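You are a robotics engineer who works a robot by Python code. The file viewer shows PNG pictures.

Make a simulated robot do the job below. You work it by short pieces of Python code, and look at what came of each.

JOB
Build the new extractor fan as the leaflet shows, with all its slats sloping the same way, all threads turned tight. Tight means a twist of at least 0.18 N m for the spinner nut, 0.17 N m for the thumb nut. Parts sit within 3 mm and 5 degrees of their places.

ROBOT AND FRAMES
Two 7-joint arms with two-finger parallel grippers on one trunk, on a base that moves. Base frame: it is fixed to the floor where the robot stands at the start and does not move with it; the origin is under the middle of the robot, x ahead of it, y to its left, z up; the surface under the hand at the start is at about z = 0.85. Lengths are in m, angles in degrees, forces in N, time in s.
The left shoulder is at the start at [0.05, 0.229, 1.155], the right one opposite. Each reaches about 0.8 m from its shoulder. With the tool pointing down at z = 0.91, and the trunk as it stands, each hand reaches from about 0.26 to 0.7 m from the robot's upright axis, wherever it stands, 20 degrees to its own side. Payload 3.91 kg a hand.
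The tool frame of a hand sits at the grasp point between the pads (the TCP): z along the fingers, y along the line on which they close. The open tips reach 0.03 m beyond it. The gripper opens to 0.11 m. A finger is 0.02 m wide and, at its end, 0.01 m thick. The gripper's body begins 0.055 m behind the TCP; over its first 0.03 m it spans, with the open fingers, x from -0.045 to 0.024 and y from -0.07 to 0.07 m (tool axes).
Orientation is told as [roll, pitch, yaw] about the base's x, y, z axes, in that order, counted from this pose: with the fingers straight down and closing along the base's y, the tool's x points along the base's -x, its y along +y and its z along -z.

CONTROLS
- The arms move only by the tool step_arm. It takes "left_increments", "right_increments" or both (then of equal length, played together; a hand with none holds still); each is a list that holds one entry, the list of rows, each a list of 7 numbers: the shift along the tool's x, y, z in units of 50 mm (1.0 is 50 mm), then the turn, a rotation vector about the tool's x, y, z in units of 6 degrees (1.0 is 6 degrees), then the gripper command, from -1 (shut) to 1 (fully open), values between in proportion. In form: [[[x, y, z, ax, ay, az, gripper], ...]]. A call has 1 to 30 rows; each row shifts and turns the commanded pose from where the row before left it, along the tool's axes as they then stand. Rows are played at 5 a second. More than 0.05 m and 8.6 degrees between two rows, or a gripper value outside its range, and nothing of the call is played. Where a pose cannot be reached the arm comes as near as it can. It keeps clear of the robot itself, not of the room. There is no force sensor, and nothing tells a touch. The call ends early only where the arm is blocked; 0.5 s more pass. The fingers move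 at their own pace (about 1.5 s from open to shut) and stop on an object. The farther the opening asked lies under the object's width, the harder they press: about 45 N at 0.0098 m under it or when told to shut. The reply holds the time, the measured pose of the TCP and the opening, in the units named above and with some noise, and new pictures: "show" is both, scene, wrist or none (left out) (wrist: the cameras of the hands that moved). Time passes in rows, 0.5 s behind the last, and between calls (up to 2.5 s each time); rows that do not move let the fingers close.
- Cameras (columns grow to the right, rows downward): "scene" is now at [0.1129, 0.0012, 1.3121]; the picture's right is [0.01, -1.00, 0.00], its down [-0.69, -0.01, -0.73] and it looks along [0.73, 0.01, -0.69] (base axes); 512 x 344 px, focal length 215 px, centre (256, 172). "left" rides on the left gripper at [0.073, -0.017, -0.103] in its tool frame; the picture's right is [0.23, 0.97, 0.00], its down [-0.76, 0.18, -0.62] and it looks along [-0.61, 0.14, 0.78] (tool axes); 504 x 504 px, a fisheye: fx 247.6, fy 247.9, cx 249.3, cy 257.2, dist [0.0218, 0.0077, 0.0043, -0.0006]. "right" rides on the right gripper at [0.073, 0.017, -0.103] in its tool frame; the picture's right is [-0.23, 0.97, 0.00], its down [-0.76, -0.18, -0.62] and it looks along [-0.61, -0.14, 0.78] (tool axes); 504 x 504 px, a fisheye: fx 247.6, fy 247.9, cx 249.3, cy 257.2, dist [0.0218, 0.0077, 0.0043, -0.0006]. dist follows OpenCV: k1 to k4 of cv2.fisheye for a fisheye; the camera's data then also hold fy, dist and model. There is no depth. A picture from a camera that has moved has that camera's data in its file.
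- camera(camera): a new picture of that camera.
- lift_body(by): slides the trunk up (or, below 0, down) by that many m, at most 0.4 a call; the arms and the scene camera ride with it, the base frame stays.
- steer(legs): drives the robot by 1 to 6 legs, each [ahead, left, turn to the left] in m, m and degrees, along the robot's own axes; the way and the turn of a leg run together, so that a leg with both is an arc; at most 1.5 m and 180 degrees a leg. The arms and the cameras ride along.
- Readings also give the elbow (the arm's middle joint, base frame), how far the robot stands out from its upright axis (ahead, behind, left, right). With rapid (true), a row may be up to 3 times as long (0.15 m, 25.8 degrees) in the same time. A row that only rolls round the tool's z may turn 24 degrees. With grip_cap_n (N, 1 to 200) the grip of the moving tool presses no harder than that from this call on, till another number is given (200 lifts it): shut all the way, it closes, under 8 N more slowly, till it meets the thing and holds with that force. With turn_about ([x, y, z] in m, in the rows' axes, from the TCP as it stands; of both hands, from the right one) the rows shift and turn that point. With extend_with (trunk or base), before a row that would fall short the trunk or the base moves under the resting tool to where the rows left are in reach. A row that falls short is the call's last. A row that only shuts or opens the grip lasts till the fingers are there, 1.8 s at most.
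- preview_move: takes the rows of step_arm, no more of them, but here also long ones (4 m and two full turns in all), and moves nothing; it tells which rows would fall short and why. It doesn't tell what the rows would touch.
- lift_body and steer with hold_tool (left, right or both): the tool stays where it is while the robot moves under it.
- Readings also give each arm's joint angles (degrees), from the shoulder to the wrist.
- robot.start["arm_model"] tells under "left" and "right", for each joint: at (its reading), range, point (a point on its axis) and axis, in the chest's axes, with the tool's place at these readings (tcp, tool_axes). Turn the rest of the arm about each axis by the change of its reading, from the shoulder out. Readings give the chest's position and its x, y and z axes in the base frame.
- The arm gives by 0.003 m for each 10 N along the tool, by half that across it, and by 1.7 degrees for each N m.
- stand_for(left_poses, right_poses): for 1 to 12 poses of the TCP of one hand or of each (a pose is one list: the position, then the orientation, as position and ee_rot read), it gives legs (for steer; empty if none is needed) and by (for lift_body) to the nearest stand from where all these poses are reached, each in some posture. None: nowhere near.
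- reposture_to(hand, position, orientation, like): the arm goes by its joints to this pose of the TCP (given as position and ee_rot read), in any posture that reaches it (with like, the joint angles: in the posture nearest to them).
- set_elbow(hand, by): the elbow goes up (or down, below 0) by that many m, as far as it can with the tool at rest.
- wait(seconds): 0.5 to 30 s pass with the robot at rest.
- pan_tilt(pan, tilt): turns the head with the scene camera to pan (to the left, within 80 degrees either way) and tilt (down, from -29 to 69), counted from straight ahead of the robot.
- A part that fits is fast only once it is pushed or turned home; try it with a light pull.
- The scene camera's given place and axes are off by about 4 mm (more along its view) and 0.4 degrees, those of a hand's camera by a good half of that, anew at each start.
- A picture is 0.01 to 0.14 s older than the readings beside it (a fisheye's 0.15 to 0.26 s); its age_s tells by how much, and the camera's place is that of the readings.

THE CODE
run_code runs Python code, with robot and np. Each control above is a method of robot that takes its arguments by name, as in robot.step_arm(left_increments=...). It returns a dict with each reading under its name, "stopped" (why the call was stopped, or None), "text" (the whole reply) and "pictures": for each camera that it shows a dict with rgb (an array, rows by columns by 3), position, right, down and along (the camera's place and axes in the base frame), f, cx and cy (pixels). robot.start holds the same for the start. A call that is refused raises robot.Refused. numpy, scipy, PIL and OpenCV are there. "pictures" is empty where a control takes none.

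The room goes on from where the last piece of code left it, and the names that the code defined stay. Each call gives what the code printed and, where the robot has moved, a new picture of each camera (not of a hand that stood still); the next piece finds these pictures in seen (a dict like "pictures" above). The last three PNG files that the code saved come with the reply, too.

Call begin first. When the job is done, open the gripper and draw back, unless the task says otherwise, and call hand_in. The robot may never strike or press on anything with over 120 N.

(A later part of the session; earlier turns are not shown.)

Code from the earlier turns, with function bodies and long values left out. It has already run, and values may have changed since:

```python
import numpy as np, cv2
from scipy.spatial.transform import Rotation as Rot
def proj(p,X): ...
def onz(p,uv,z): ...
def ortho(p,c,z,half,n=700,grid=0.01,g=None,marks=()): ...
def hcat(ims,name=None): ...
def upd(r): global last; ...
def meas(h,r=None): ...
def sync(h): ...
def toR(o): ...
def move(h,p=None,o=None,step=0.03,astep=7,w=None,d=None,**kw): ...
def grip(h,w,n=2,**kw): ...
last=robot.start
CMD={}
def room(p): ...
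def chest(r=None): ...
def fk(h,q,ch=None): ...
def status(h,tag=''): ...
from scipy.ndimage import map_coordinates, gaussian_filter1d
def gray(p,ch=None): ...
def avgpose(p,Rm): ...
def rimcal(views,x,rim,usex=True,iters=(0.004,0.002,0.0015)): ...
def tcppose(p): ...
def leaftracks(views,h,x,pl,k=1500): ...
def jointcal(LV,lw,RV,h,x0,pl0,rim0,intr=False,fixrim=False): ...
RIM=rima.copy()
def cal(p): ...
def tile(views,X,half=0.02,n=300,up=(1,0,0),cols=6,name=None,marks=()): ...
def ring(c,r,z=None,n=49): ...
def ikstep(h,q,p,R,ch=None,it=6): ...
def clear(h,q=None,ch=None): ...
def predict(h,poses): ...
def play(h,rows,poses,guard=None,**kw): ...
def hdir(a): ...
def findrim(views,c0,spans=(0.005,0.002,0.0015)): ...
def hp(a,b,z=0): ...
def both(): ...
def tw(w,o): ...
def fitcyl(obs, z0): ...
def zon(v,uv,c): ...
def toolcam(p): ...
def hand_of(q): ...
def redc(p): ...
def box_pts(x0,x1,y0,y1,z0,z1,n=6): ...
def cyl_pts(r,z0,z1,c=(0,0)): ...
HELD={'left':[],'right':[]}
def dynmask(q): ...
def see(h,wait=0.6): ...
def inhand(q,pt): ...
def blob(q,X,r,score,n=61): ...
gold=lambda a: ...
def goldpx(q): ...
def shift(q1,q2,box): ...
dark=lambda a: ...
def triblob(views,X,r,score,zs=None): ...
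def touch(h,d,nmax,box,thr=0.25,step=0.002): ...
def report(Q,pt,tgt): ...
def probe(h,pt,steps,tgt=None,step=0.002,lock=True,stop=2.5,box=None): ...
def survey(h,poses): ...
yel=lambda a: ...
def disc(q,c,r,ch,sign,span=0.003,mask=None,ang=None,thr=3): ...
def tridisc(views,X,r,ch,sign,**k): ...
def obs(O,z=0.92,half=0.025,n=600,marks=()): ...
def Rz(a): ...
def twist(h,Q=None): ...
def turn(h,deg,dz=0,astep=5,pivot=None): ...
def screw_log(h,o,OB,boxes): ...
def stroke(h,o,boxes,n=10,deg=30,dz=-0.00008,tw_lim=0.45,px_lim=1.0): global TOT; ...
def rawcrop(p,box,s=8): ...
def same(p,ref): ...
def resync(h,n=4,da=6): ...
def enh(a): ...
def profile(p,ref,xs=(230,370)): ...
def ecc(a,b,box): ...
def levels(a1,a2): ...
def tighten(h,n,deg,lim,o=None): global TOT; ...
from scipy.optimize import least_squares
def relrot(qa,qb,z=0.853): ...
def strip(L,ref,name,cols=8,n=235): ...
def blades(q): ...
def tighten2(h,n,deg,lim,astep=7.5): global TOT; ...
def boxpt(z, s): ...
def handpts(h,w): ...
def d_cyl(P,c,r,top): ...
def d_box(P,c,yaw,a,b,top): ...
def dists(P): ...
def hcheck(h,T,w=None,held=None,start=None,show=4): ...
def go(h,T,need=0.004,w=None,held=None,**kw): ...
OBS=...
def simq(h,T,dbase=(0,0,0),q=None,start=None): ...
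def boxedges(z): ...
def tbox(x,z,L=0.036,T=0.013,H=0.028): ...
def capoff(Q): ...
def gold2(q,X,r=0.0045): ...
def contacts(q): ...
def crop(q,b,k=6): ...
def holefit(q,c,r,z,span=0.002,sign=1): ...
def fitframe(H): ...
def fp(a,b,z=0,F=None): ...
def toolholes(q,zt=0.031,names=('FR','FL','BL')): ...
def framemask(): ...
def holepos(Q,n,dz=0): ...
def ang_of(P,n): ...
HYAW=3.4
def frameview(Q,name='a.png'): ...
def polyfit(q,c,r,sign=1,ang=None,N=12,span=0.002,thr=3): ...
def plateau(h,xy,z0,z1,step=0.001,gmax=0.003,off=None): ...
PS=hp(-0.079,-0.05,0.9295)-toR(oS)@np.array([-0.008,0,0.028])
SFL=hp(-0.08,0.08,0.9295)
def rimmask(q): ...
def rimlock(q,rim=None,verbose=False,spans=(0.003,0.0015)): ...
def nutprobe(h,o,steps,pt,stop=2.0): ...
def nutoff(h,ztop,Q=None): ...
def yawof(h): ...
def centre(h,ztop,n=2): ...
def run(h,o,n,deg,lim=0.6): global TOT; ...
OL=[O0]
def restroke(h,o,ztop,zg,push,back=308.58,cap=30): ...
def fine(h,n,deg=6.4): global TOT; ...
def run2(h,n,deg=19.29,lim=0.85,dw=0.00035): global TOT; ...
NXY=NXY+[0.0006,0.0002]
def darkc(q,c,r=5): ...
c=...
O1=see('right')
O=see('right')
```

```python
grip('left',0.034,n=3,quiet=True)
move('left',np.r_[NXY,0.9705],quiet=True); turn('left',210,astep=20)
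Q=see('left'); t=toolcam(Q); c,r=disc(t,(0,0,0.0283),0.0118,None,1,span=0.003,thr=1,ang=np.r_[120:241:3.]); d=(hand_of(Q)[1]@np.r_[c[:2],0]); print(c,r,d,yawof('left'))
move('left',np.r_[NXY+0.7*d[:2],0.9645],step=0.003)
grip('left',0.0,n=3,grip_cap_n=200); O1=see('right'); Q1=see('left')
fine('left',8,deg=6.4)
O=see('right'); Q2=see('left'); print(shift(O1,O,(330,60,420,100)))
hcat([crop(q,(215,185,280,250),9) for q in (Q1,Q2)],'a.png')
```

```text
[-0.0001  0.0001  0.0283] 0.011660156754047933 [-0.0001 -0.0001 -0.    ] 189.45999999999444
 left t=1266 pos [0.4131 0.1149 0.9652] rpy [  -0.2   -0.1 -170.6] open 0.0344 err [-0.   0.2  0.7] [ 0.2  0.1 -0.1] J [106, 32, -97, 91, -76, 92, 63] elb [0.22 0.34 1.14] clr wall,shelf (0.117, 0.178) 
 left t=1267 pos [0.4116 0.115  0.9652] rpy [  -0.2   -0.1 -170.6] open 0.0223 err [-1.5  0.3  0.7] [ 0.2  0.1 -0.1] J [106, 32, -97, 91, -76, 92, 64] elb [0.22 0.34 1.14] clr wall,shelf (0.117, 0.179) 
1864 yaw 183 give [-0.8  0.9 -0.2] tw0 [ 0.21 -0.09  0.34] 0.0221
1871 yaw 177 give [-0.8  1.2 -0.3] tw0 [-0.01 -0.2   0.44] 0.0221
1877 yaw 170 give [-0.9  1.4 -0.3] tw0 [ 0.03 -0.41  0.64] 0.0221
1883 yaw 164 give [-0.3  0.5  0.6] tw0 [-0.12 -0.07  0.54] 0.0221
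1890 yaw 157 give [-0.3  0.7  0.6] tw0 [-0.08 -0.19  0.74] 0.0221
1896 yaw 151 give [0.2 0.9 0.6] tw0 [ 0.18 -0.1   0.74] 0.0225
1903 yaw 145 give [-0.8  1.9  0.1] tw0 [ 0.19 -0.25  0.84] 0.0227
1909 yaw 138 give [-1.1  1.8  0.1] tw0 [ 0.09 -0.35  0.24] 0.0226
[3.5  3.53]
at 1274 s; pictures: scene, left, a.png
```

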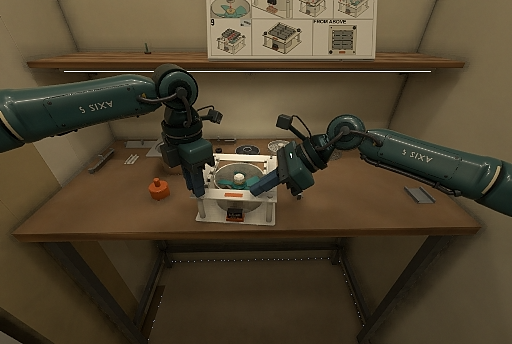

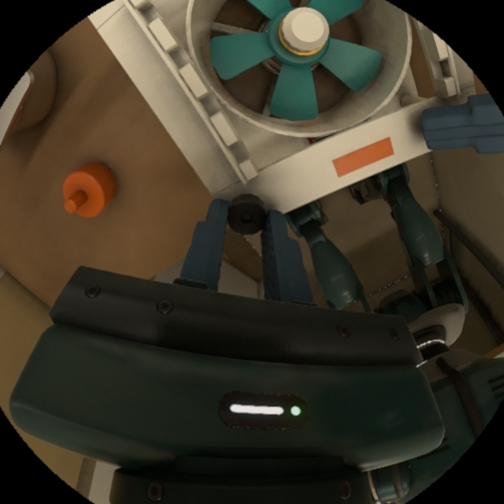

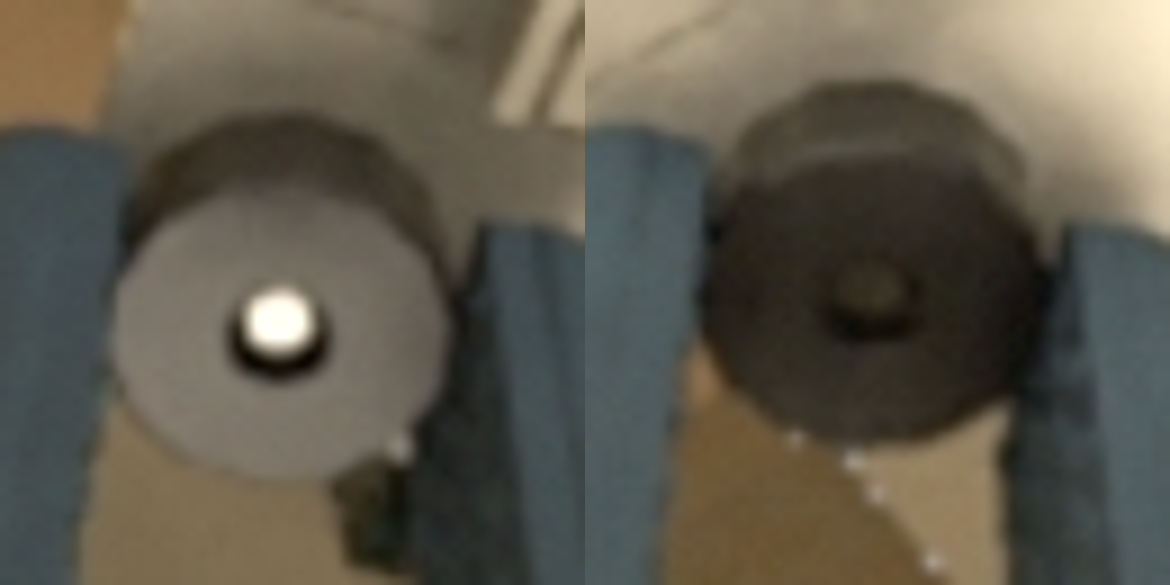

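```python
grip('left',0.036,n=3,quiet=True); sync('left')
move('left',np.r_[CMD['left'][0][:2],1.02],(0,0,138),step=0.015,quiet=True)
move('right',d=(0,0,0.03),step=0.006,quiet=True,tol=0.01)
go('left',[((0.42,0.19,1.03),(0,0,60))],w=0.06)
go('right',[(PS+[0.01,-0.02,0.06],(0,20,-50)),((0.50,-0.02,1.01),(0,0,-20))],w=0.06)
A=[see('right')]
go('right',[((0.545,-0.01,1.0),(0,0,-20))],quiet=True); A.append(see('right'))
A.append(see('left'))
hcat([ortho(q,RIM,0.928,0.115,640,grid=0,marks=[hp(a,b)[:2] for a in(-.08,.08) for b in(-.08,.08)]+[hp(a,b)[:2] for a in(-.095,.095) for b in(-.095,.095)]) for q in A],'a.png')
```

```text
clear: [('fing', 'frameon', 49, 0.04), ('fing', 'postFL', 52, 0.19), ('fing', 'duct', 76, 0.04), ('fing', 'orange', 110, 1.0)]
 left t=1281 pos [0.421  0.1909 1.03  ] rpy [ 0.   0.2 60.1] open 0.0595 err [1.  0.9 0. ] [-0.2  0.1  0.1] J [105, 39, -85, 85, -79, 105, -76] elb [0.2  0.37 1.14] clr wall,shelf (0.084, 0.175) 
  clear: [('fing', 'frameon', 14, 0.04), ('fing', 'duct', 27, 0.04), ('fing', 'postFR', 29, 0.25), ('body', 'frameon', 60, 0.04)]
 right t=1284 pos [ 0.4985 -0.0211  1.0107] rpy [  0.1   0.  -20.1] open 0.0606 err [-1.5 -1.1  0.7] [ 0.1 -0.  -0.1] J [104, 2, -90, 49, -80, 100, -108] elb [ 0.3  -0.24  1.15] clr wall,shelf (0.252, 0.111) 
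  clear: [('body', 'shelf', 26, 1.0), ('fing', 'frameon', 29, 1.0), ('fing', 'postBR', 42, 1.0), ('fing', 'duct', 42, 1.0)]
PREVIEW: right hand would fall short: row 2 (row 2: the arm is stretched; short by 0.003 m and 0.0 degrees; the last pose is in reach with the trunk moved by 0.05 m; with extend_with the robot looks for a place from which the rows are in reach)
Traceback (most recent call last):
  File "code159", line 7, in <module>
    go('right',[((0.545,-0.01,1.0),(0,0,-20))],quiet=True); A.append(see('right'))
    ~~^^^^^^^^^^^^^^^^^^^^^^^^^^^^^^^^^^^^^^^^^^^^^^^^^^^^
Halt: preview
at 1284 s; pictures: scene, right, left
```

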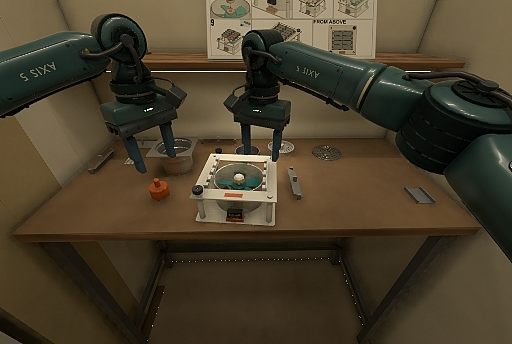

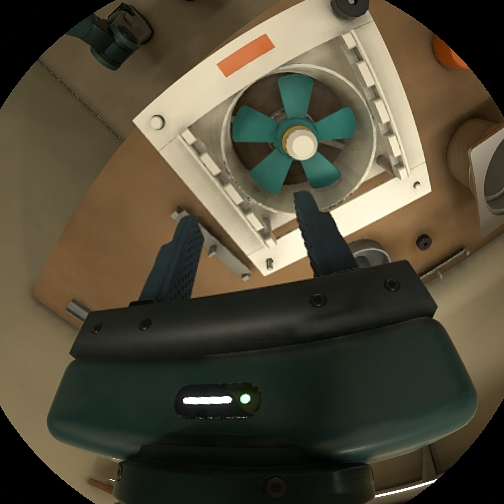

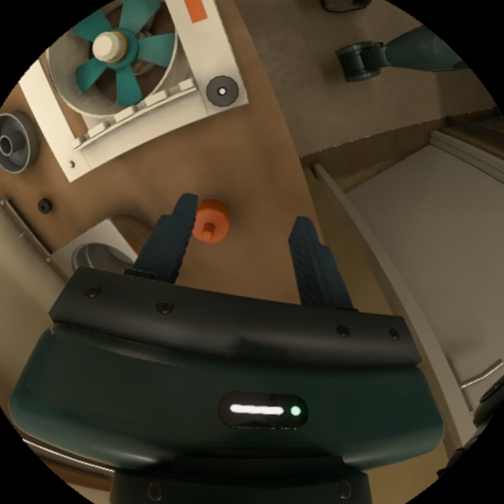

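```python
ZF=0.928
def line_edges(q,P0,P1,nrm,span,sign,n=30,thr=6,mask=None,ch=(0,0,1)):
    G=gray(q,ch); s=np.arange(-span,span+1e-9,0.0001); t=np.linspace(0,1,n)
    X=(P0+(P1-P0)*t[:,None])[:,None,:]+s[None,:,None]*nrm
    uv=proj(q,X); I=map_coordinates(G,[uv[...,1],uv[...,0]],order=3,mode='nearest')
    D=sign*gaussian_filter1d(I,3,axis=1,order=1,mode='nearest')*10; k=D.argmax(1); i=np.arange(n); U=uv[i,k]
    ok=(k>1)&(k<len(s)-2)&(D[i,k]>thr)&(U.min(1)>2)&(U.max(1)<501)
    if mask is not None: ok&=mask[np.clip(U[:,1].astype(int),0,503),np.clip(U[:,0].astype(int),0,503)]>0
    return U[ok]
def framefit(q,F=None,spans=(0.007,0.003,0.0015),freez=True,verbose=True):
    F=np.array([RIM[0],RIM[1],HYAW,ZF] if F is None else F,float); m=dynmask(q)
    for sp in spans:
        E=[]
        for k in range(4):
            n=hdir(F[2]+90*k); t=hdir(F[2]+90*k+90); c=np.r_[F[:2],F[3]]+0.095*n
            dz=0 if (q['position']-c)@n<0 else -0.003   # an edge that faces the camera shows its lower rim
            E.append((k,dz,line_edges(q,c-0.09*t+[0,0,dz],c+0.09*t+[0,0,dz],n,sp,-1,mask=m)))
        def res(x):
            r=[((onz(q,U,x[3]+dz)[:,:2]-x[:2])@hdir(x[2]+90*k)[:2]-0.095)*1000 for k,dz,U in E if len(U)]
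            return np.concatenate(r+[[(x[3]-ZF)*(300 if freez else 1e4)]])
        s=least_squares(res,F,loss='soft_l1',f_scale=0.2,x_scale=[1e-3,1e-3,0.5,1e-3]); F=s.x
    if verbose: print('frame',F.round(4),[len(U) for k,dz,U in E],'med %.2f'%np.median(np.abs(s.fun)))
    return F
A=[see('right'),see('left')]
F=framefit(A[0],[0.494,0.037,1.5,ZF]); framefit(A[1],F)
RIM[:2]=F[:2]; HYAW=F[2]; OBS['frameon']=(tuple(RIM[:2]),HYAW,0.095,0.095,0.941)
rimlock(A[0],verbose=True)
hcat([ortho(q,RIM,F[3],0.115,800,grid=0,marks=[hp(a,b)[:2] for a in(-.08,.08) for b in(-.08,.08)]+[hp(a,b)[:2] for a in(-.095,.095) for b in(-.095,.095)]) for q in A],'a.png')
```

```text
frame [0.4951 0.0338 0.4709 0.929 ] [20, 23, 23, 30] med 0.10
frame [0.496  0.0353 0.3859 0.9281] [12, 30, 14, 0] med 0.08
rimlock shift mm [-0.08  0.18  0.47] n 138 med 0.1
at 1286 s; pictures: scene, a.png
```

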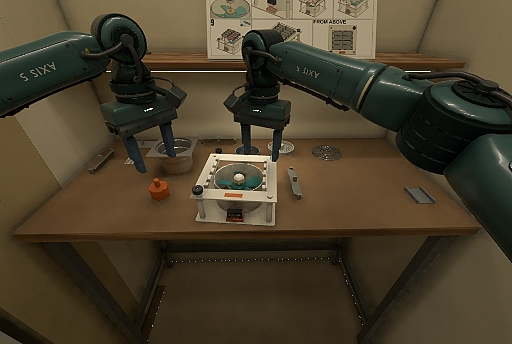

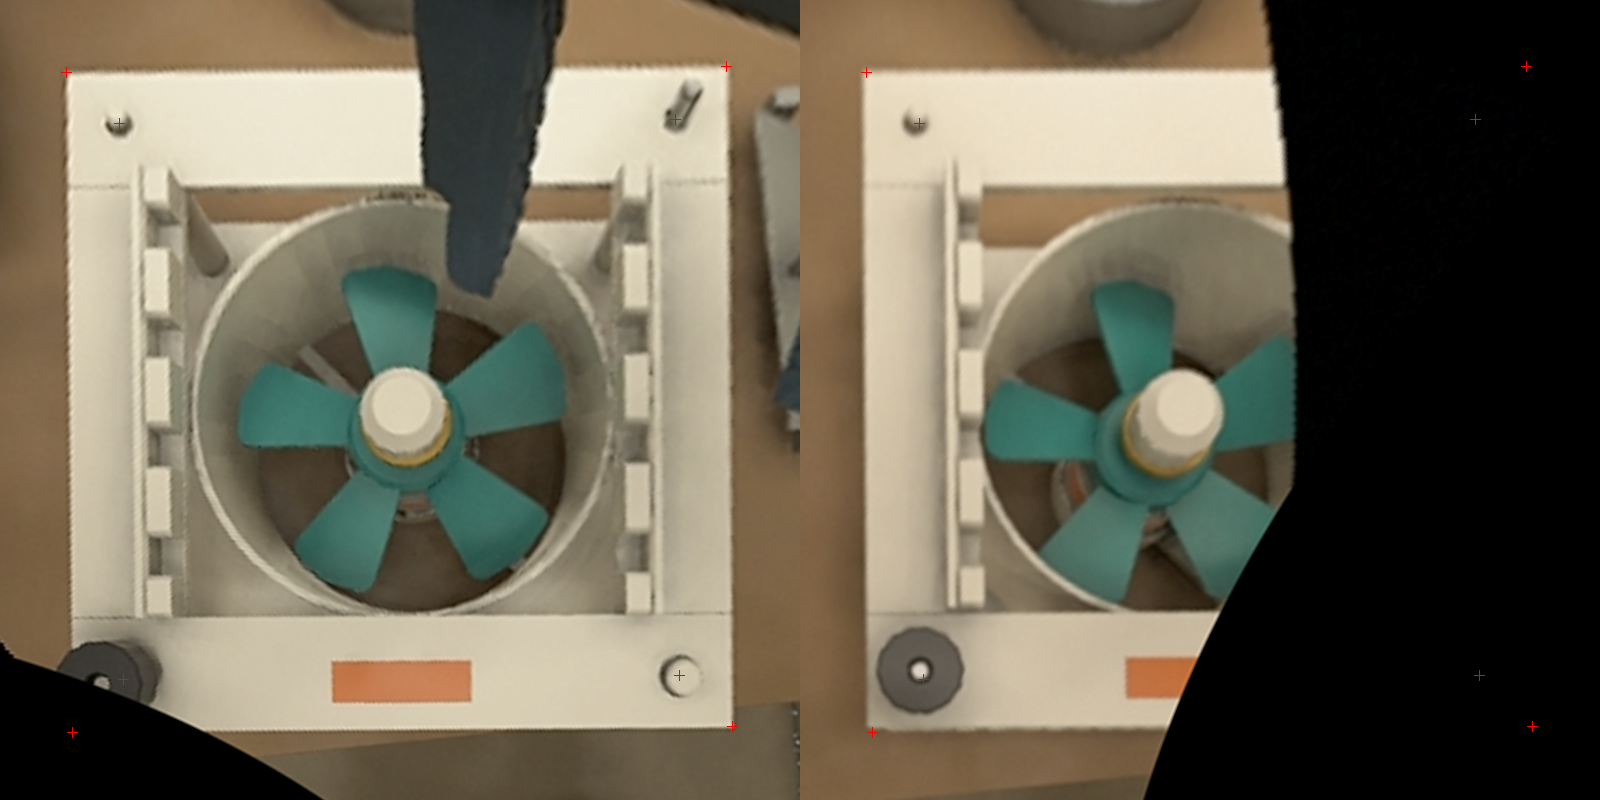

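```python
N2=np.array([0.729,0.142,0.865]); OBS.pop('nut2',None)
OBS['nutFL']=(tuple(hp(-0.08,0.08)[:2]),0.012,0.944)
def tilted(yaw,tilt,az=0):
    """hand with this yaw, then tilted so that it points toward azimuth az"""
    return Rot.from_rotvec(-np.radians(tilt)*hdir(az+90)).as_matrix()@toR((0,0,yaw))
def under(P,yaw,az=0,zw=1.078,tl=(56,40,22,0),zlow=0.888):
    return [(np.r_[P[:2],max(zlow,zw-0.19*np.cos(np.radians(t)))],tilted(yaw,t,az)) for t in tl]
b0=np.array(last['robot x, y, heading'][:2]); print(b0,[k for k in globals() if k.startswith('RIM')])
for yaw in (10,135,160):
    T=[((0.50,0.12,1.04),(0,0,yaw)),((0.56,0.13,1.03),tilted(yaw,25)),((0.65,0.14,1.0),tilted(yaw,56))]+under(N2,yaw)
    print('yaw',yaw); hcheck('left',T,w=0.04,show=5)
    for b in [(0.08,-0.07),(0.12,-0.07),(0.12,-0.10)]: simq('left',T,dbase=np.r_[np.array(b)-b0,0])
for p in [(0.30,-0.14,1.07),(0.34,-0.14,1.06),(0.34,-0.10,1.06),(0.30,-0.10,1.06)]:
    q=simq('right',[(p,(0,0,-10))]); cp,cR=chest()
    print(p,[clear('right',q,(cp+np.r_[np.array(b)-b0,0],cR)) for b in [(0.08,-0.07),(0.12,-0.07),(0.12,-0.10)]])
```

```text
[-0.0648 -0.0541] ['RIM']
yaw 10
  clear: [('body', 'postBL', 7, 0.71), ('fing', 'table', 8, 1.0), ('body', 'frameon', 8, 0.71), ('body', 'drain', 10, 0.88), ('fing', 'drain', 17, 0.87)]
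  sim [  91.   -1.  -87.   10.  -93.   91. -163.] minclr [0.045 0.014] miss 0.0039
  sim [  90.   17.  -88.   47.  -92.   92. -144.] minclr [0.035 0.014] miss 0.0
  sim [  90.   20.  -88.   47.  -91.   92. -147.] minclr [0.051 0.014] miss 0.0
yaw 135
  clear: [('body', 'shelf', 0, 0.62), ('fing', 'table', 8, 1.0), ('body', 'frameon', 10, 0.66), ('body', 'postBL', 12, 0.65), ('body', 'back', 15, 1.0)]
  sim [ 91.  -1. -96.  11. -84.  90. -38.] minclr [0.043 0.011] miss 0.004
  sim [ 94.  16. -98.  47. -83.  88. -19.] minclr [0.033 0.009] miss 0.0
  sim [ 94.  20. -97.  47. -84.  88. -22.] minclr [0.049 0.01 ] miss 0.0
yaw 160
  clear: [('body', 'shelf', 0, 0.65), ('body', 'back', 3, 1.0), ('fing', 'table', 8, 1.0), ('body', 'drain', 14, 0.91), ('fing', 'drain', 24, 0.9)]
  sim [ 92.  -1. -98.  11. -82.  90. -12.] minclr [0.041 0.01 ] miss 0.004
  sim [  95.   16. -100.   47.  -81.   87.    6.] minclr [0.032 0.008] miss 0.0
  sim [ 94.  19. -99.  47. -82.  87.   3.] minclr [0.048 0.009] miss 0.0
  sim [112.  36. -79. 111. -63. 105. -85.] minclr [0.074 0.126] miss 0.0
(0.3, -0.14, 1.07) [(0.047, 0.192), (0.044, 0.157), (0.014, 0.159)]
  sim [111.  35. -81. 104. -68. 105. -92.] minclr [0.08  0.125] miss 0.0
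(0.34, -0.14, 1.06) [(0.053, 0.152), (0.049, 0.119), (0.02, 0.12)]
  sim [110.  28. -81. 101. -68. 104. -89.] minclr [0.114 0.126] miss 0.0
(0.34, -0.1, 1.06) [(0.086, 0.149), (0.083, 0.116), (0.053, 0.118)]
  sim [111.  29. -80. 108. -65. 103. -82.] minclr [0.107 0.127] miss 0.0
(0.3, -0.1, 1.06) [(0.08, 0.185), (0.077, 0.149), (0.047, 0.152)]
at 1286 s; pictures: none, as the robot has not moved
```

```python
def dists(P):
    U=room(P); d={'table':P[:,2]-0.85,'back':0.852-U[:,0],'lwall':0.505-U[:,1],'rwall':U[:,1]+0.578}
    d['shelf']=np.hypot(np.maximum(0.635-U[:,0],0),np.maximum(np.maximum(1.13-U[:,2],U[:,2]-1.16),0))
    d['plate']=d_box(P,RIM,HYAW,0.095,0.095,0.929)
    for s in (-1,1): d['rail%d'%s]=d_box(P,hp(0,0.067*s),HYAW,0.0625,0.005,0.9385)
    d['nutFL']=d_cyl(P,hp(-.08,.08),0.012,0.944); d['BR']=d_cyl(P,hp(.08,-.08),*BRTOP); d['FR']=d_cyl(P,hp(-.08,-.08),0.005,0.932)
    for n,o in OBS.items(): d[n]=d_cyl(P,*o) if len(o)==3 else d_box(P,*o)
    return {k:float(v.min()) for k,v in d.items()}
BRTOP=(0.003,0.9415); OBS.pop('frameon',None); OBS.pop('nutFL',None)
for yaw in (10,25):
    TIN=[((0.52,0.12,1.03),(0,0,yaw)),((0.58,0.125,1.01),tilted(yaw,18)),((0.64,0.13,0.985),tilted(yaw,27)),((0.645,0.13,0.915),tilted(yaw,27)),((0.70,0.137,0.908),tilted(yaw,25)),((0.722,0.141,0.898),tilted(yaw,12)),((0.729,0.142,0.888),(0,0,yaw))]
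    print('yaw',yaw); hcheck('left',TIN,w=0.04,show=6)
    for b in [(0.11,-0.08),(0.12,-0.10)]: simq('left',TIN,dbase=np.r_[np.array(b)-b0,0])
q=simq('left',[((0.40,0.12,1.05),(0,0,10))]); cp,cR=chest()
print([clear('left',q,(cp+np.r_[np.array(b)-b0,0],cR)) for b in [(0.11,-0.08)]], fk('left',q,(cp+np.r_[np.array((0.11,-0.08))-b0,0],cR))[0])
```

```text
yaw 10
  clear: [('fing', 'table', 8, 1.0), ('body', 'shelf', 11, 0.53), ('body', 'drain', 14, 0.85), ('fing', 'drain', 18, 0.92), ('body', 'rail1', 19, 0.76), ('fing', 'bell', 24, 0.83)]
  sim [  90.   15.  -87.   41.  -92.   92. -148.] minclr [0.043 0.011] miss 0.0
  sim [  90.   20.  -87.   47.  -92.   92. -147.] minclr [0.051 0.011] miss 0.0
yaw 25
  clear: [('body', 'shelf', 0, 0.5), ('body', 'drain', 7, 0.84), ('fing', 'table', 8, 1.0), ('fing', 'drain', 16, 0.9), ('body', 'rail1', 21, 0.78), ('fing', 'bell', 24, 0.81)]
  sim [  90.   15.  -88.   41.  -91.   91. -133.] minclr [0.045 0.011] miss 0.0
  sim [  90.   20.  -88.   47.  -91.   92. -132.] minclr [0.053 0.011] miss 0.0
  sim [ 105.   31.  -81.   88.  -77.  108. -115.] minclr [0.088 0.178] miss 0.0
[(0.16, 0.062)] [0.5748 0.0941 1.05  ]
at 1286 s; pictures: none, as the robot has not moved
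```

```python
go('right',[((0.42,-0.09,1.05),(0,0,-10)),((0.30,-0.11,1.06),(0,0,-10))])
go('left',[((0.34,0.135,1.05),(0,0,6))],w=0.04)
def drive_to(x,y,hd=None):
    bx,by,bh=last['robot x, y, heading']; d=np.array([x-bx,y-by]); leg=[float(d@hdir(bh)[:2]),float(d@hdir(bh+90)[:2]),0.0 if hd is None else float(hd-bh)]
    print('leg',np.round(leg,3)); r=upd(robot.steer(legs=[leg])); both(); return r
drive_to(0.115,-0.08);
```

```text
clear: [('fing', 'rail-1', 46, 0.03), ('fing', 'plate', 54, 0.03), ('fing', 'FR', 72, 0.1), ('body', 'shelf', 74, 0.03)]
 right t=1288 pos [ 0.2999 -0.1106  1.0595] rpy [ 0.3 -0.1 -9.9] open 0.0606 err [-0.1 -0.6 -0.5] [ 0.3 -0.2  0.1] J [113, 31, -81, 110, -64, 102, -83] elb [ 0.27 -0.4   1.18] clr wall,shelf (0.097, 0.323) 
  clear: [('fing', 'nutFL', 65, 0.28), ('fing', 'plate', 78, 0.22), ('fing', 'rail1', 81, 0.22), ('fing', 'orange', 114, 0.06)]
 left t=1290 pos [0.339  0.1352 1.0501] rpy [ 0.1 -0.3  5.9] open 0.0394 err [-1.   0.2  0.1] [ 0.1 -0.3 -0.1] J [112, 40, -86, 103, -69, 103, -112] elb [0.19 0.38 1.16] clr wall,shelf (0.08, 0.263) 
leg [ 0.177 -0.04   0.   ]
 left t=1292 pos [0.5197 0.1094 1.0504] rpy [ 0.1 -0.2  6. ] open 0.0394 err [0. 0. 0.] [0. 0. 0.] J [112, 40, -86, 103, -69, 103, -112] elb [0.36 0.35 1.16] clr wall,shelf (0.12, 0.101) 
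 right t=1292 pos [ 0.4778 -0.1358  1.0593] rpy [ 0.1  0.2 -9.9] open 0.0606 err [0. 0. 0.] [0. 0. 0.] J [113, 31, -81, 109, -64, 102, -83] elb [ 0.45 -0.43  1.18] clr wall,shelf (0.058, 0.157) 
base [0.1184, -0.0767, 4.3] chest [0.1166, -0.0782, 1.0682] [0.461, 0.295, 0.476, 0.432] {} None
at 1292 s; pictures: scene, right, left
```

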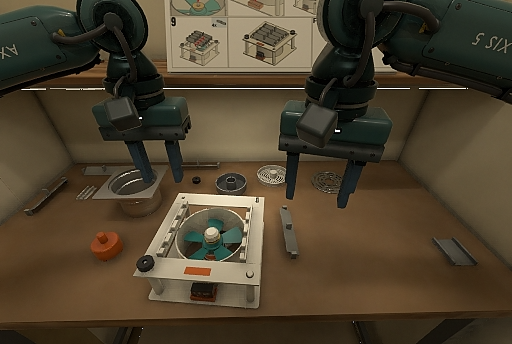

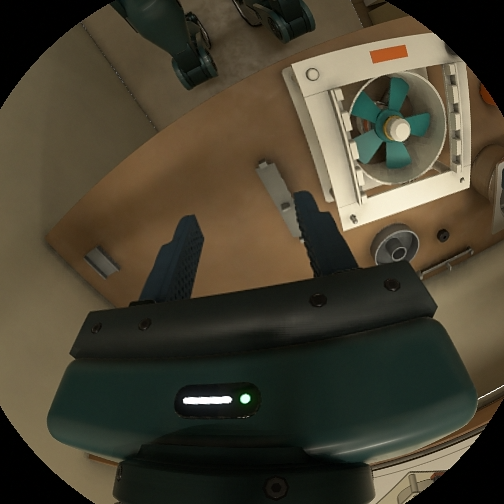

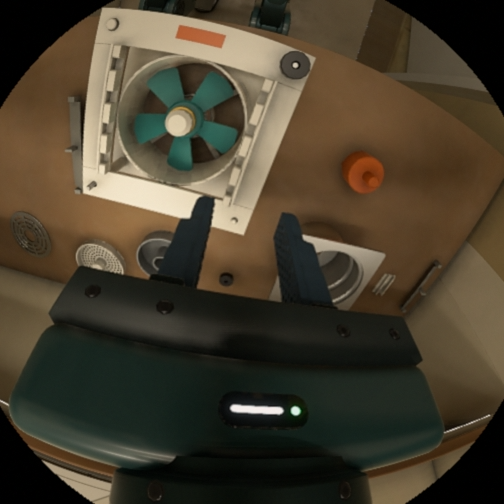

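```python
L=see('left'); R_=see('right'); F=framefit(R_); framefit(L)
yw=6
TIN=[((0.575,0.122,1.005),tilted(yw,18)),((0.632,0.13,0.972),tilted(yw,28)),((0.645,0.13,0.915),tilted(yw,27))]
go('left',TIN[:2],step=0.02,guard=[0.02,0.008]); L2=see('left')
hcat([ortho(L,(0.63,0.2),0.929,0.14,640,grid=0.02),ortho(L2,(0.65,0.18),0.929,0.12,640,grid=0.02),ortho(L2,N2,0.865,0.06,640,grid=0.01)],'a.png')
```

```text
frame [0.4955 0.0348 0.3208 0.9284] [29, 14, 16, 25] med 0.18
frame [0.4963 0.0352 0.319  0.9285] [22, 30, 20, 23] med 0.11
  clear: [('fing', 'drain', 27, 1.0), ('body', 'shelf', 28, 0.84), ('fing', 'plate', 34, 0.74), ('fing', 'rail1', 41, 0.53)]
 left t=1295 pos [0.6308 0.1283 0.9701] rpy [ -3.4 -27.8   7. ] open 0.0394 err [-1.2 -1.7 -1.9] [-0.2  0.   0.1] J [102, 44, -93, 106, -104, 78, -114] elb [0.36 0.37 1.12] clr wall,shelf (0.103, 0.049)
at 1296 s; pictures: scene, left, a.png
```

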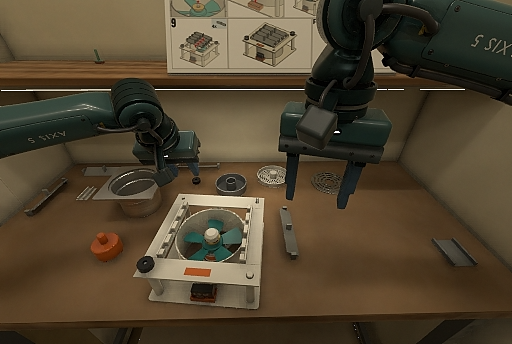

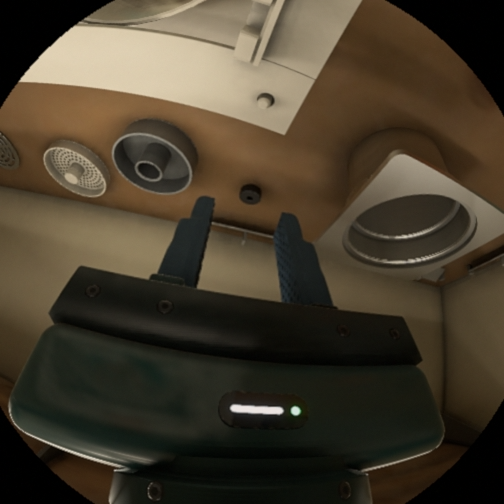

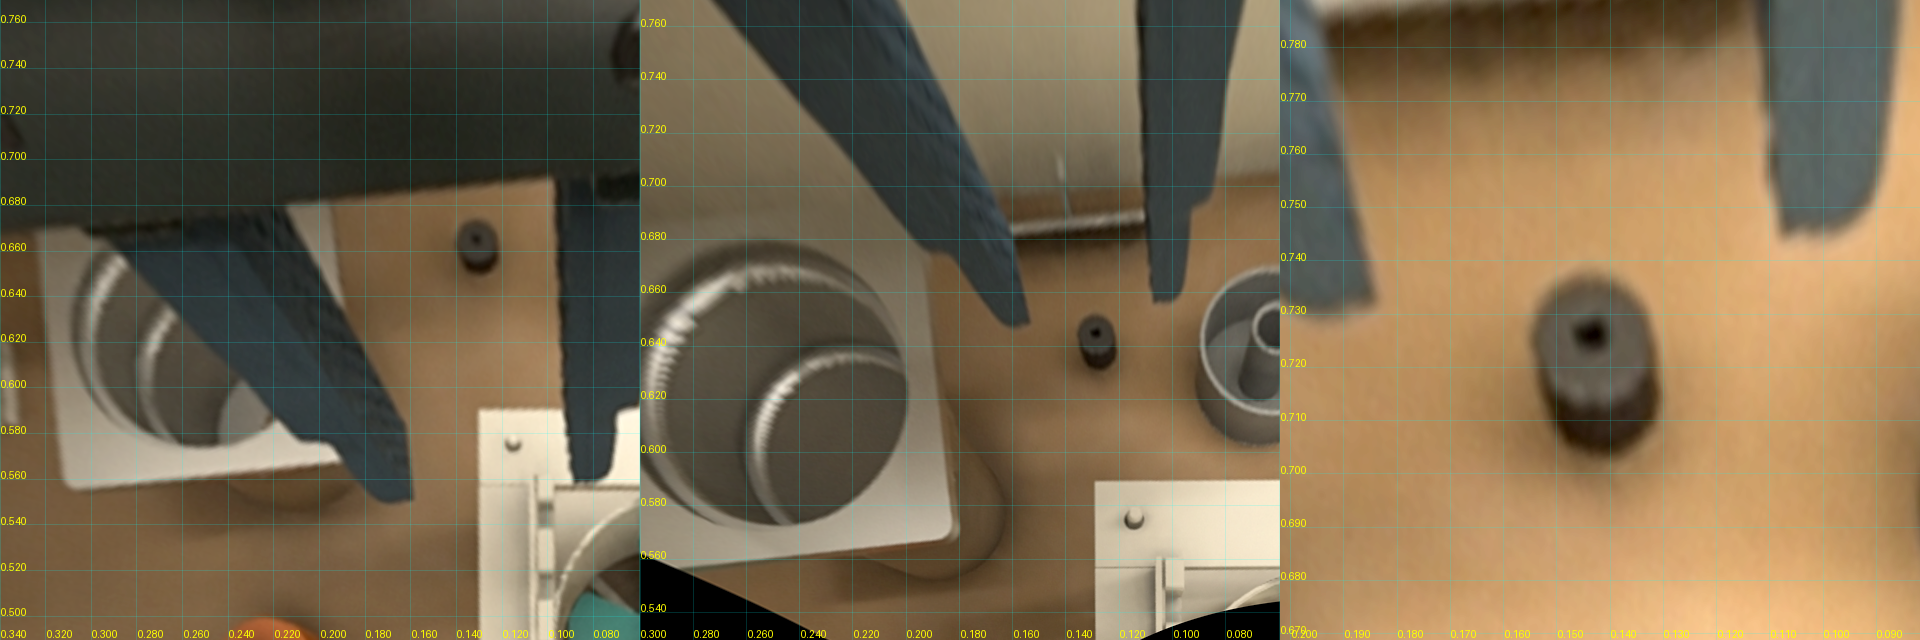

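```python
N2=np.array([0.7275,0.1437,0.865]); G=[0.02,0.008]
TIN2=[((0.645,0.13,0.918),tilted(yw,28)),((0.70,0.139,0.911),tilted(yw,25)),((0.722,0.143,0.902),tilted(yw,14))]
go('left',TIN2,step=0.012,astep=4,guard=G); L3=see('left')
c,r=disc(L3,N2,0.0032,None,1,span=0.0025,thr=1); print(c,r)
hcat([ortho(L3,N2,0.865,0.03,640,grid=0.005,marks=[c[:2]])],'a.png')
```

```text
clear: [('fing', 'drain', 15, 1.0), ('body', 'drain', 19, 0.79), ('fing', 'table', 20, 1.0), ('body', 'rail1', 21, 0.58)]
GUARD left [0.104 0.007] [ 0 12] 13 [  94.   28.  -95.   69.  -94.   78. -137.]
Traceback (most recent call last):
  File "code165", line 3, in <module>
    go('left',TIN2,step=0.012,astep=4,guard=G); L3=see('left')
    ~~^^^^^^^^^^^^^^^^^^^^^^^^^^^^^^^^^^^^^^^^
Halt: guard
at 1296 s; pictures: none, as the robot has not moved
```

```python
upd(robot.set_elbow(hand='left',by=-0.03)); sync('left'); status('left')
simq('left',TIN2+[((0.7275,0.1437,0.888),(0,0,yw))])
go('left',TIN2,step=0.012,astep=4,guard=G); L3=see('left')
c,r=disc(L3,N2,0.0032,None,1,span=0.0025,thr=1); print(c,r)
hcat([ortho(L3,N2,0.865,0.03,640,grid=0.005,marks=[c[:2]])],'a.png')
```

```text
left t=1297 pos [0.6303 0.1293 0.9712] rpy [ -3.4 -27.8   7. ] open 0.0394 err [0. 0. 0.] [0. 0. 0.] J [96, 44, -84, 106, -106, 84, -116] elb [0.37 0.37 1.09] clr wall,shelf (0.103, 0.051) 
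  sim [  91.   17.  -87.   45.  -92.   93. -150.] minclr [0.105 0.009] miss 0.0
  clear: [('fing', 'drain', 15, 1.0), ('body', 'drain', 19, 0.79), ('fing', 'table', 20, 1.0), ('body', 'rail1', 21, 0.58)]
 left t=1300 pos [0.7234 0.1436 0.9042] rpy [ -1.6 -13.6   6.3] open 0.0394 err [1.4 0.6 2.2] [-0.1  0.3  0.1] J [90, 28, -86, 68, -99, 82, -138] elb [0.42 0.3  1.07] clr wall,shelf (0.177, 0.007) 
[0.7276 0.1434 0.865 ] 0.003219583836404692
at 1300 s; pictures: scene, left, a.png
```

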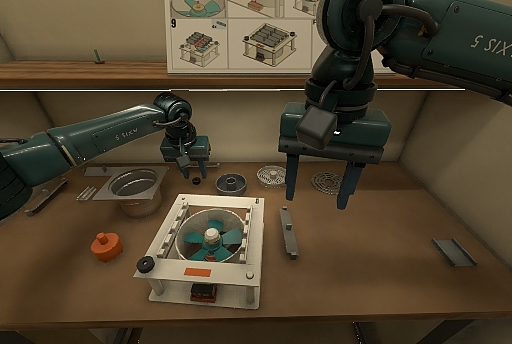

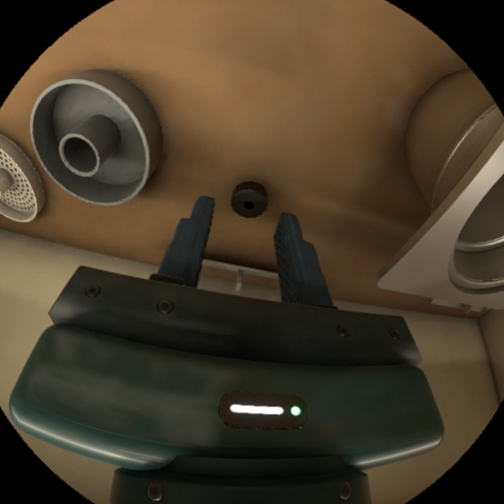

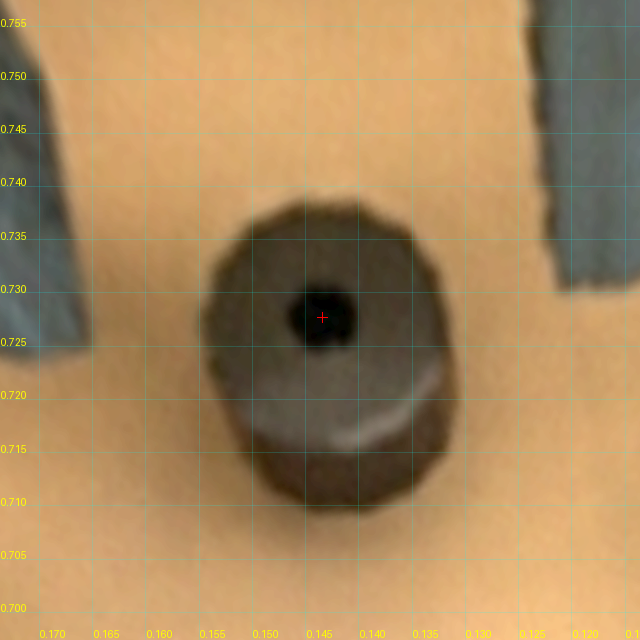

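```python
go('left',[((0.7245,0.1432,0.892),tilted(yw,9)),((0.7268,0.1431,0.8865),(0,0,yw))],step=0.005,astep=3,guard=[0.02,0.005],need=0.003)
Q=see('left'); p,R=hand_of(Q); t=toolcam(Q); c2,r2=disc(t,(0,0,p[2]-0.865),0.0032,None,1,span=0.002,thr=1); print('hole in tool',c2,r2,p)
crop(Q,(150,130,350,330),4).save('a.png')
```

```text
clear: [('fing', 'table', 7, 1.0), ('body', 'drain', 12, 0.4), ('fing', 'drain', 15, 0.2), ('fing', 'bell', 27, 1.0)]
 left t=1302 pos [0.7279 0.1439 0.8865] rpy [-0.1  0.   5.9] open 0.0394 err [1.1 0.8 0. ] [-0.1 -0.  -0.1] J [90, 17, -86, 45, -92, 92, -150] elb [0.45 0.25 1.07] clr wall,shelf (0.234, 0.017) 
hole in tool [0.0017 0.0005 0.0216] 0.0033249192055010536 [0.7279 0.1438 0.8866]
at 1302 s; pictures: scene, left, a.png
```

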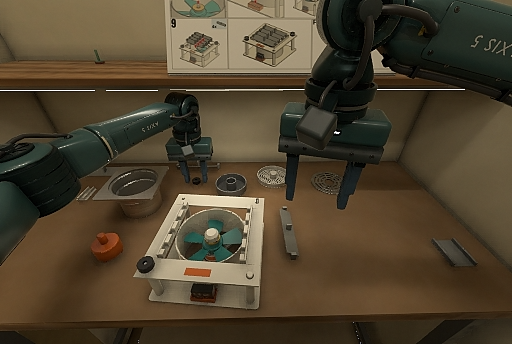

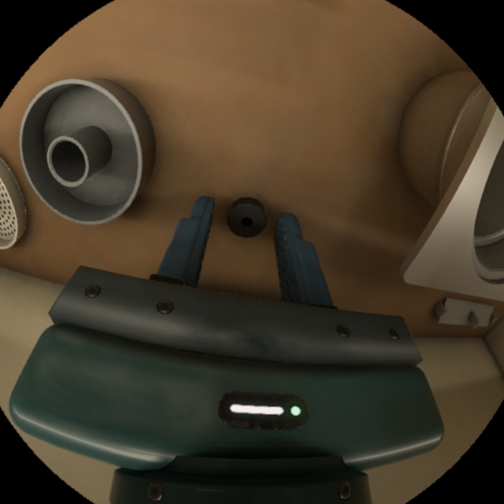

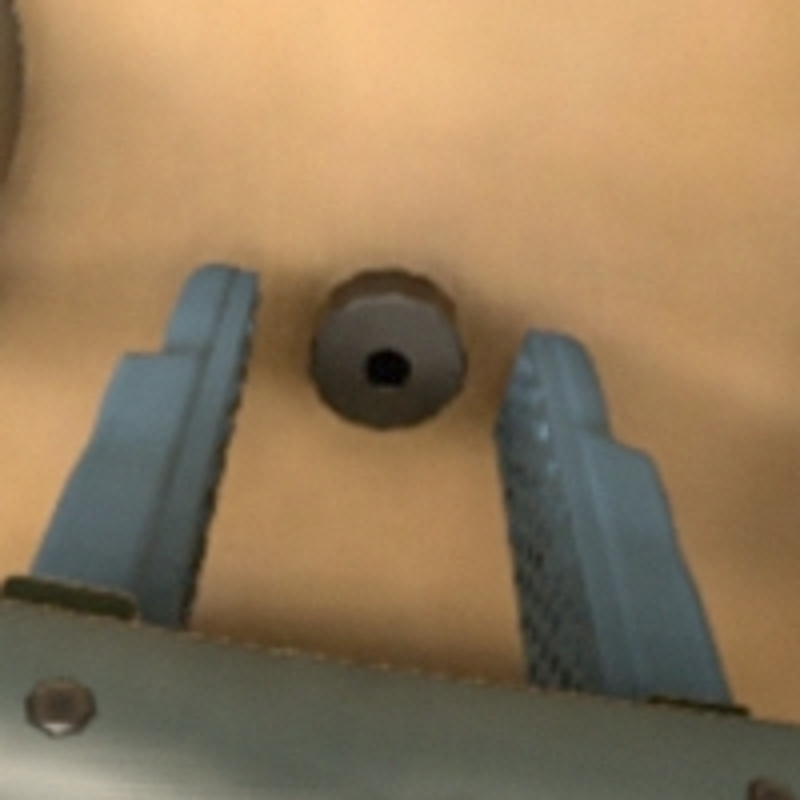

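```python
move('left',d=(-0.0014,0.0003,0),quiet=True,guard=[0.02,0.005])
grip('left',0.0,n=3,grip_cap_n=30)
Q=see('left'); p,R=hand_of(Q); zt=round(0.5*(p[2]+CMD['left'][0][2])-0.865,4); c2,r2=disc(toolcam(Q),(0,0,zt),0.0032,None,1,span=0.002,thr=1); print(c2,r2)
npt=np.array([c2[0],c2[1],zt]); nbot=npt+[0,0,0.015]; NUT=cyl_pts(0.012,zt,zt+0.015); HELD['left']=[cyl_pts(0.0125,zt-0.001,zt+0.016)]
move('left',d=(0,0,0.005),step=0.003,quiet=True,guard=[0.02,0.005])
TOUT=[((0.722,0.143,0.897),tilted(yw,13)),((0.70,0.139,0.910),tilted(yw,25)),((0.648,0.13,0.918),tilted(yw,28)),((0.635,0.13,0.975),tilted(yw,28)),((0.575,0.122,1.015),tilted(yw,18)),((0.52,0.11,1.04),(0,0,yw))]
go('left',TOUT,step=0.012,astep=4,guard=[0.02,0.006],held=NUT,wreal=0.023,need=0.002)
Q=see('left'); print(disc(toolcam(Q),npt,0.0032,None,1,span=0.002,thr=0.5))
```

```text
left t=1305 pos [0.7266 0.1422 0.8868] rpy [-0.2 -0.2  6. ] open 0.0227 err [ 1.2 -1.2  0.3] [-0.2 -0.2 -0. ] J [90, 18, -86, 47, -93, 92, -149] elb [0.45 0.25 1.07] clr wall,shelf (0.231, 0.017) 
[-0.0001  0.0001  0.022 ] 0.0034810970326468425
  clear: [('held', 'table', 5, 0.02), ('fing', 'table', 12, 0.02), ('body', 'drain', 15, 0.12), ('body', 'rail1', 20, 0.31)]
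 left t=1313 pos [0.5199 0.1116 1.0397] rpy [-0.2 -0.2  5.5] open 0.0227 err [-0.1  1.6 -0.3] [-0.2 -0.2 -0.5] J [108, 41, -83, 104, -72, 104, -112] elb [0.37 0.36 1.15] clr wall,shelf (0.117, 0.095) 
(array([-0.   ,  0.   ,  0.022]), np.float64(0.003364556025343039))
at 1313 s; pictures: scene, left
```

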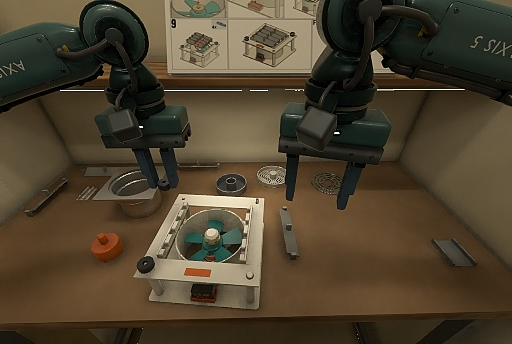

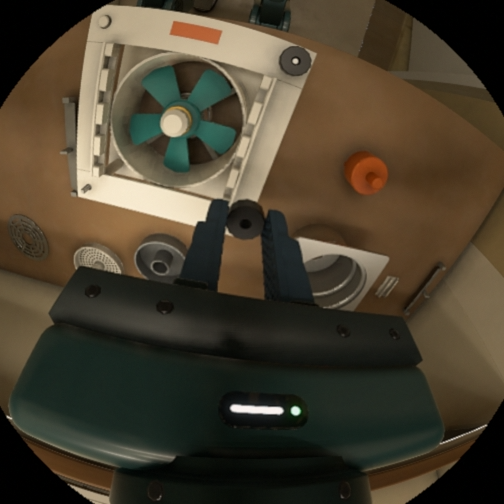

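```python
drive_to(0.03,-0.075)
SBR=hp(0.08,-0.08,0.9285); print(SBR)
# free sector at BR: same as at FL
def offp(yw,z=0.06,off=0.016): return SBR+[0,0,z]-off*toR((0,0,yw))[:,0]
T=[((0.50,0.04,1.02),(0,0,6)),(offp(-10),(0,0,-10))]
simq('left',T); hcheck('left',T,held=NUT,w=0.023)
for y2 in (60,120,180): hcheck('left',[(offp(y2),(0,0,y2))],held=NUT,w=0.023,start=(offp(y2-60),toR((0,0,y2-60))))
print(meas('right')[0])
```

```text
leg [-0.087  0.01   0.   ]
 left t=1315 pos [0.431  0.1139 1.0403] rpy [-0.2 -0.3  5.8] open 0.0227 err [0. 0. 0.] [0. 0. 0.] J [108, 41, -83, 104, -72, 104, -112] elb [0.28 0.36 1.15] clr wall,shelf (0.105, 0.174) 
 right t=1315 pos [ 0.3901 -0.1318  1.06  ] rpy [ 0.1  0.1 -9.9] open 0.0606 err [0. 0. 0.] [0. 0. 0.] J [113, 31, -81, 110, -64, 102, -83] elb [ 0.36 -0.42  1.18] clr wall,shelf (0.069, 0.237) 
base [0.0286, -0.0733, 4.2] chest [0.028, -0.0741, 1.0701] [0.461, 0.295, 0.48, 0.432] {} None
[ 0.5758 -0.0455  0.9285]
  sim [ 101.   -3.  -89.   44.  -82.   98. -146.] minclr [0.119 0.018] miss 0.0
  clear: [('held', 'BR', 10, 1.0), ('body', 'shelf', 11, 1.0), ('held', 'rail-1', 19, 0.9), ('fing', 'BR', 19, 0.97)]
  clear: [('body', 'shelf', 9, 0.05), ('held', 'BR', 10, 0.15), ('held', 'rail-1', 19, 1.0), ('fing', 'BR', 19, 0.35)]
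  clear: [('body', 'shelf', 6, 1.0), ('held', 'BR', 10, 0.15), ('held', 'rail-1', 13, 0.9), ('fing', 'BR', 19, 0.65)]
  clear: [('body', 'shelf', 1, 0.15), ('held', 'BR', 10, 0.15), ('held', 'rail-1', 13, 0.05), ('fing', 'BR', 19, 0.35)]
[ 0.3901 -0.1318  1.06  ]
at 1315 s; pictures: scene, right, left
```

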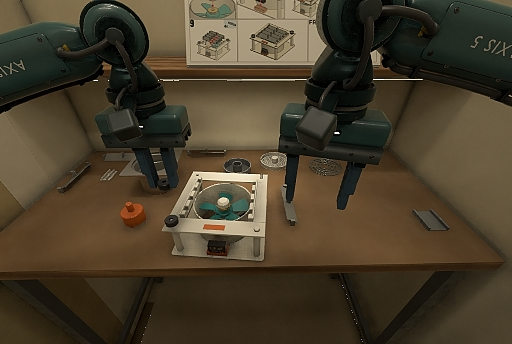

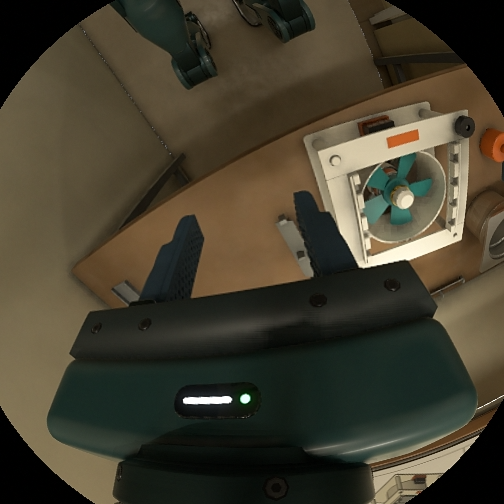

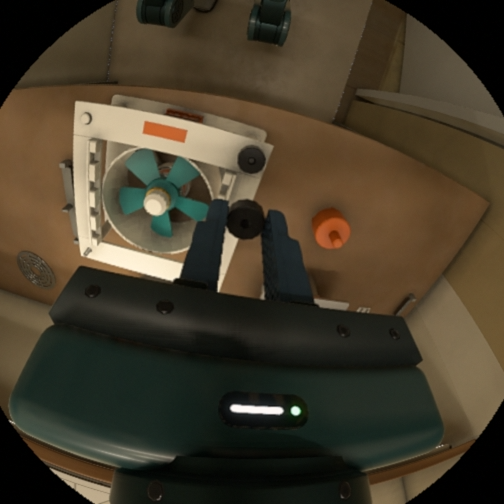

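```python
oN=(0,0,-8)
go('left',[((0.50,0.04,1.02),(0,0,2)),(SBR+[-0.005,0,0.07],oN),(offp(-8,0.057,0.012),oN)],held=NUT,wreal=0.023,step=0.015,guard=[0.02,0.01])
Qs=see('left'); O=see('right'); FL_=framefit(Qs); FR_=framefit(O)
vs2=tile([Qs,O],SBR+[0,0,0.008],0.014,600,name='a.png',up=(0,0,1),marks=[SBR+[0,0,0.013],ring(SBR,0.00375)])
```

```text
clear: [('held', 'BR', 7, 1.0), ('body', 'shelf', 14, 1.0), ('fing', 'BR', 16, 1.0), ('held', 'plate', 19, 1.0)]
 left t=1319 pos [ 0.589  -0.0477  0.9847] rpy [ 0.1  0.1 -8. ] open 0.0227 err [ 1.3 -0.5 -0.8] [ 0.1  0.1 -0. ] J [101, -2, -88, 47, -83, 98, -143] elb [0.37 0.15 1.13] clr wall,shelf (0.325, 0.02) 
frame [0.4968 0.0343 0.3071 0.9283] [22, 14, 0, 20] med 0.10
frame [0.4962 0.035  0.5779 0.9278] [6, 25, 30, 8] med 0.25
at 1320 s; pictures: scene, left, a.png
```

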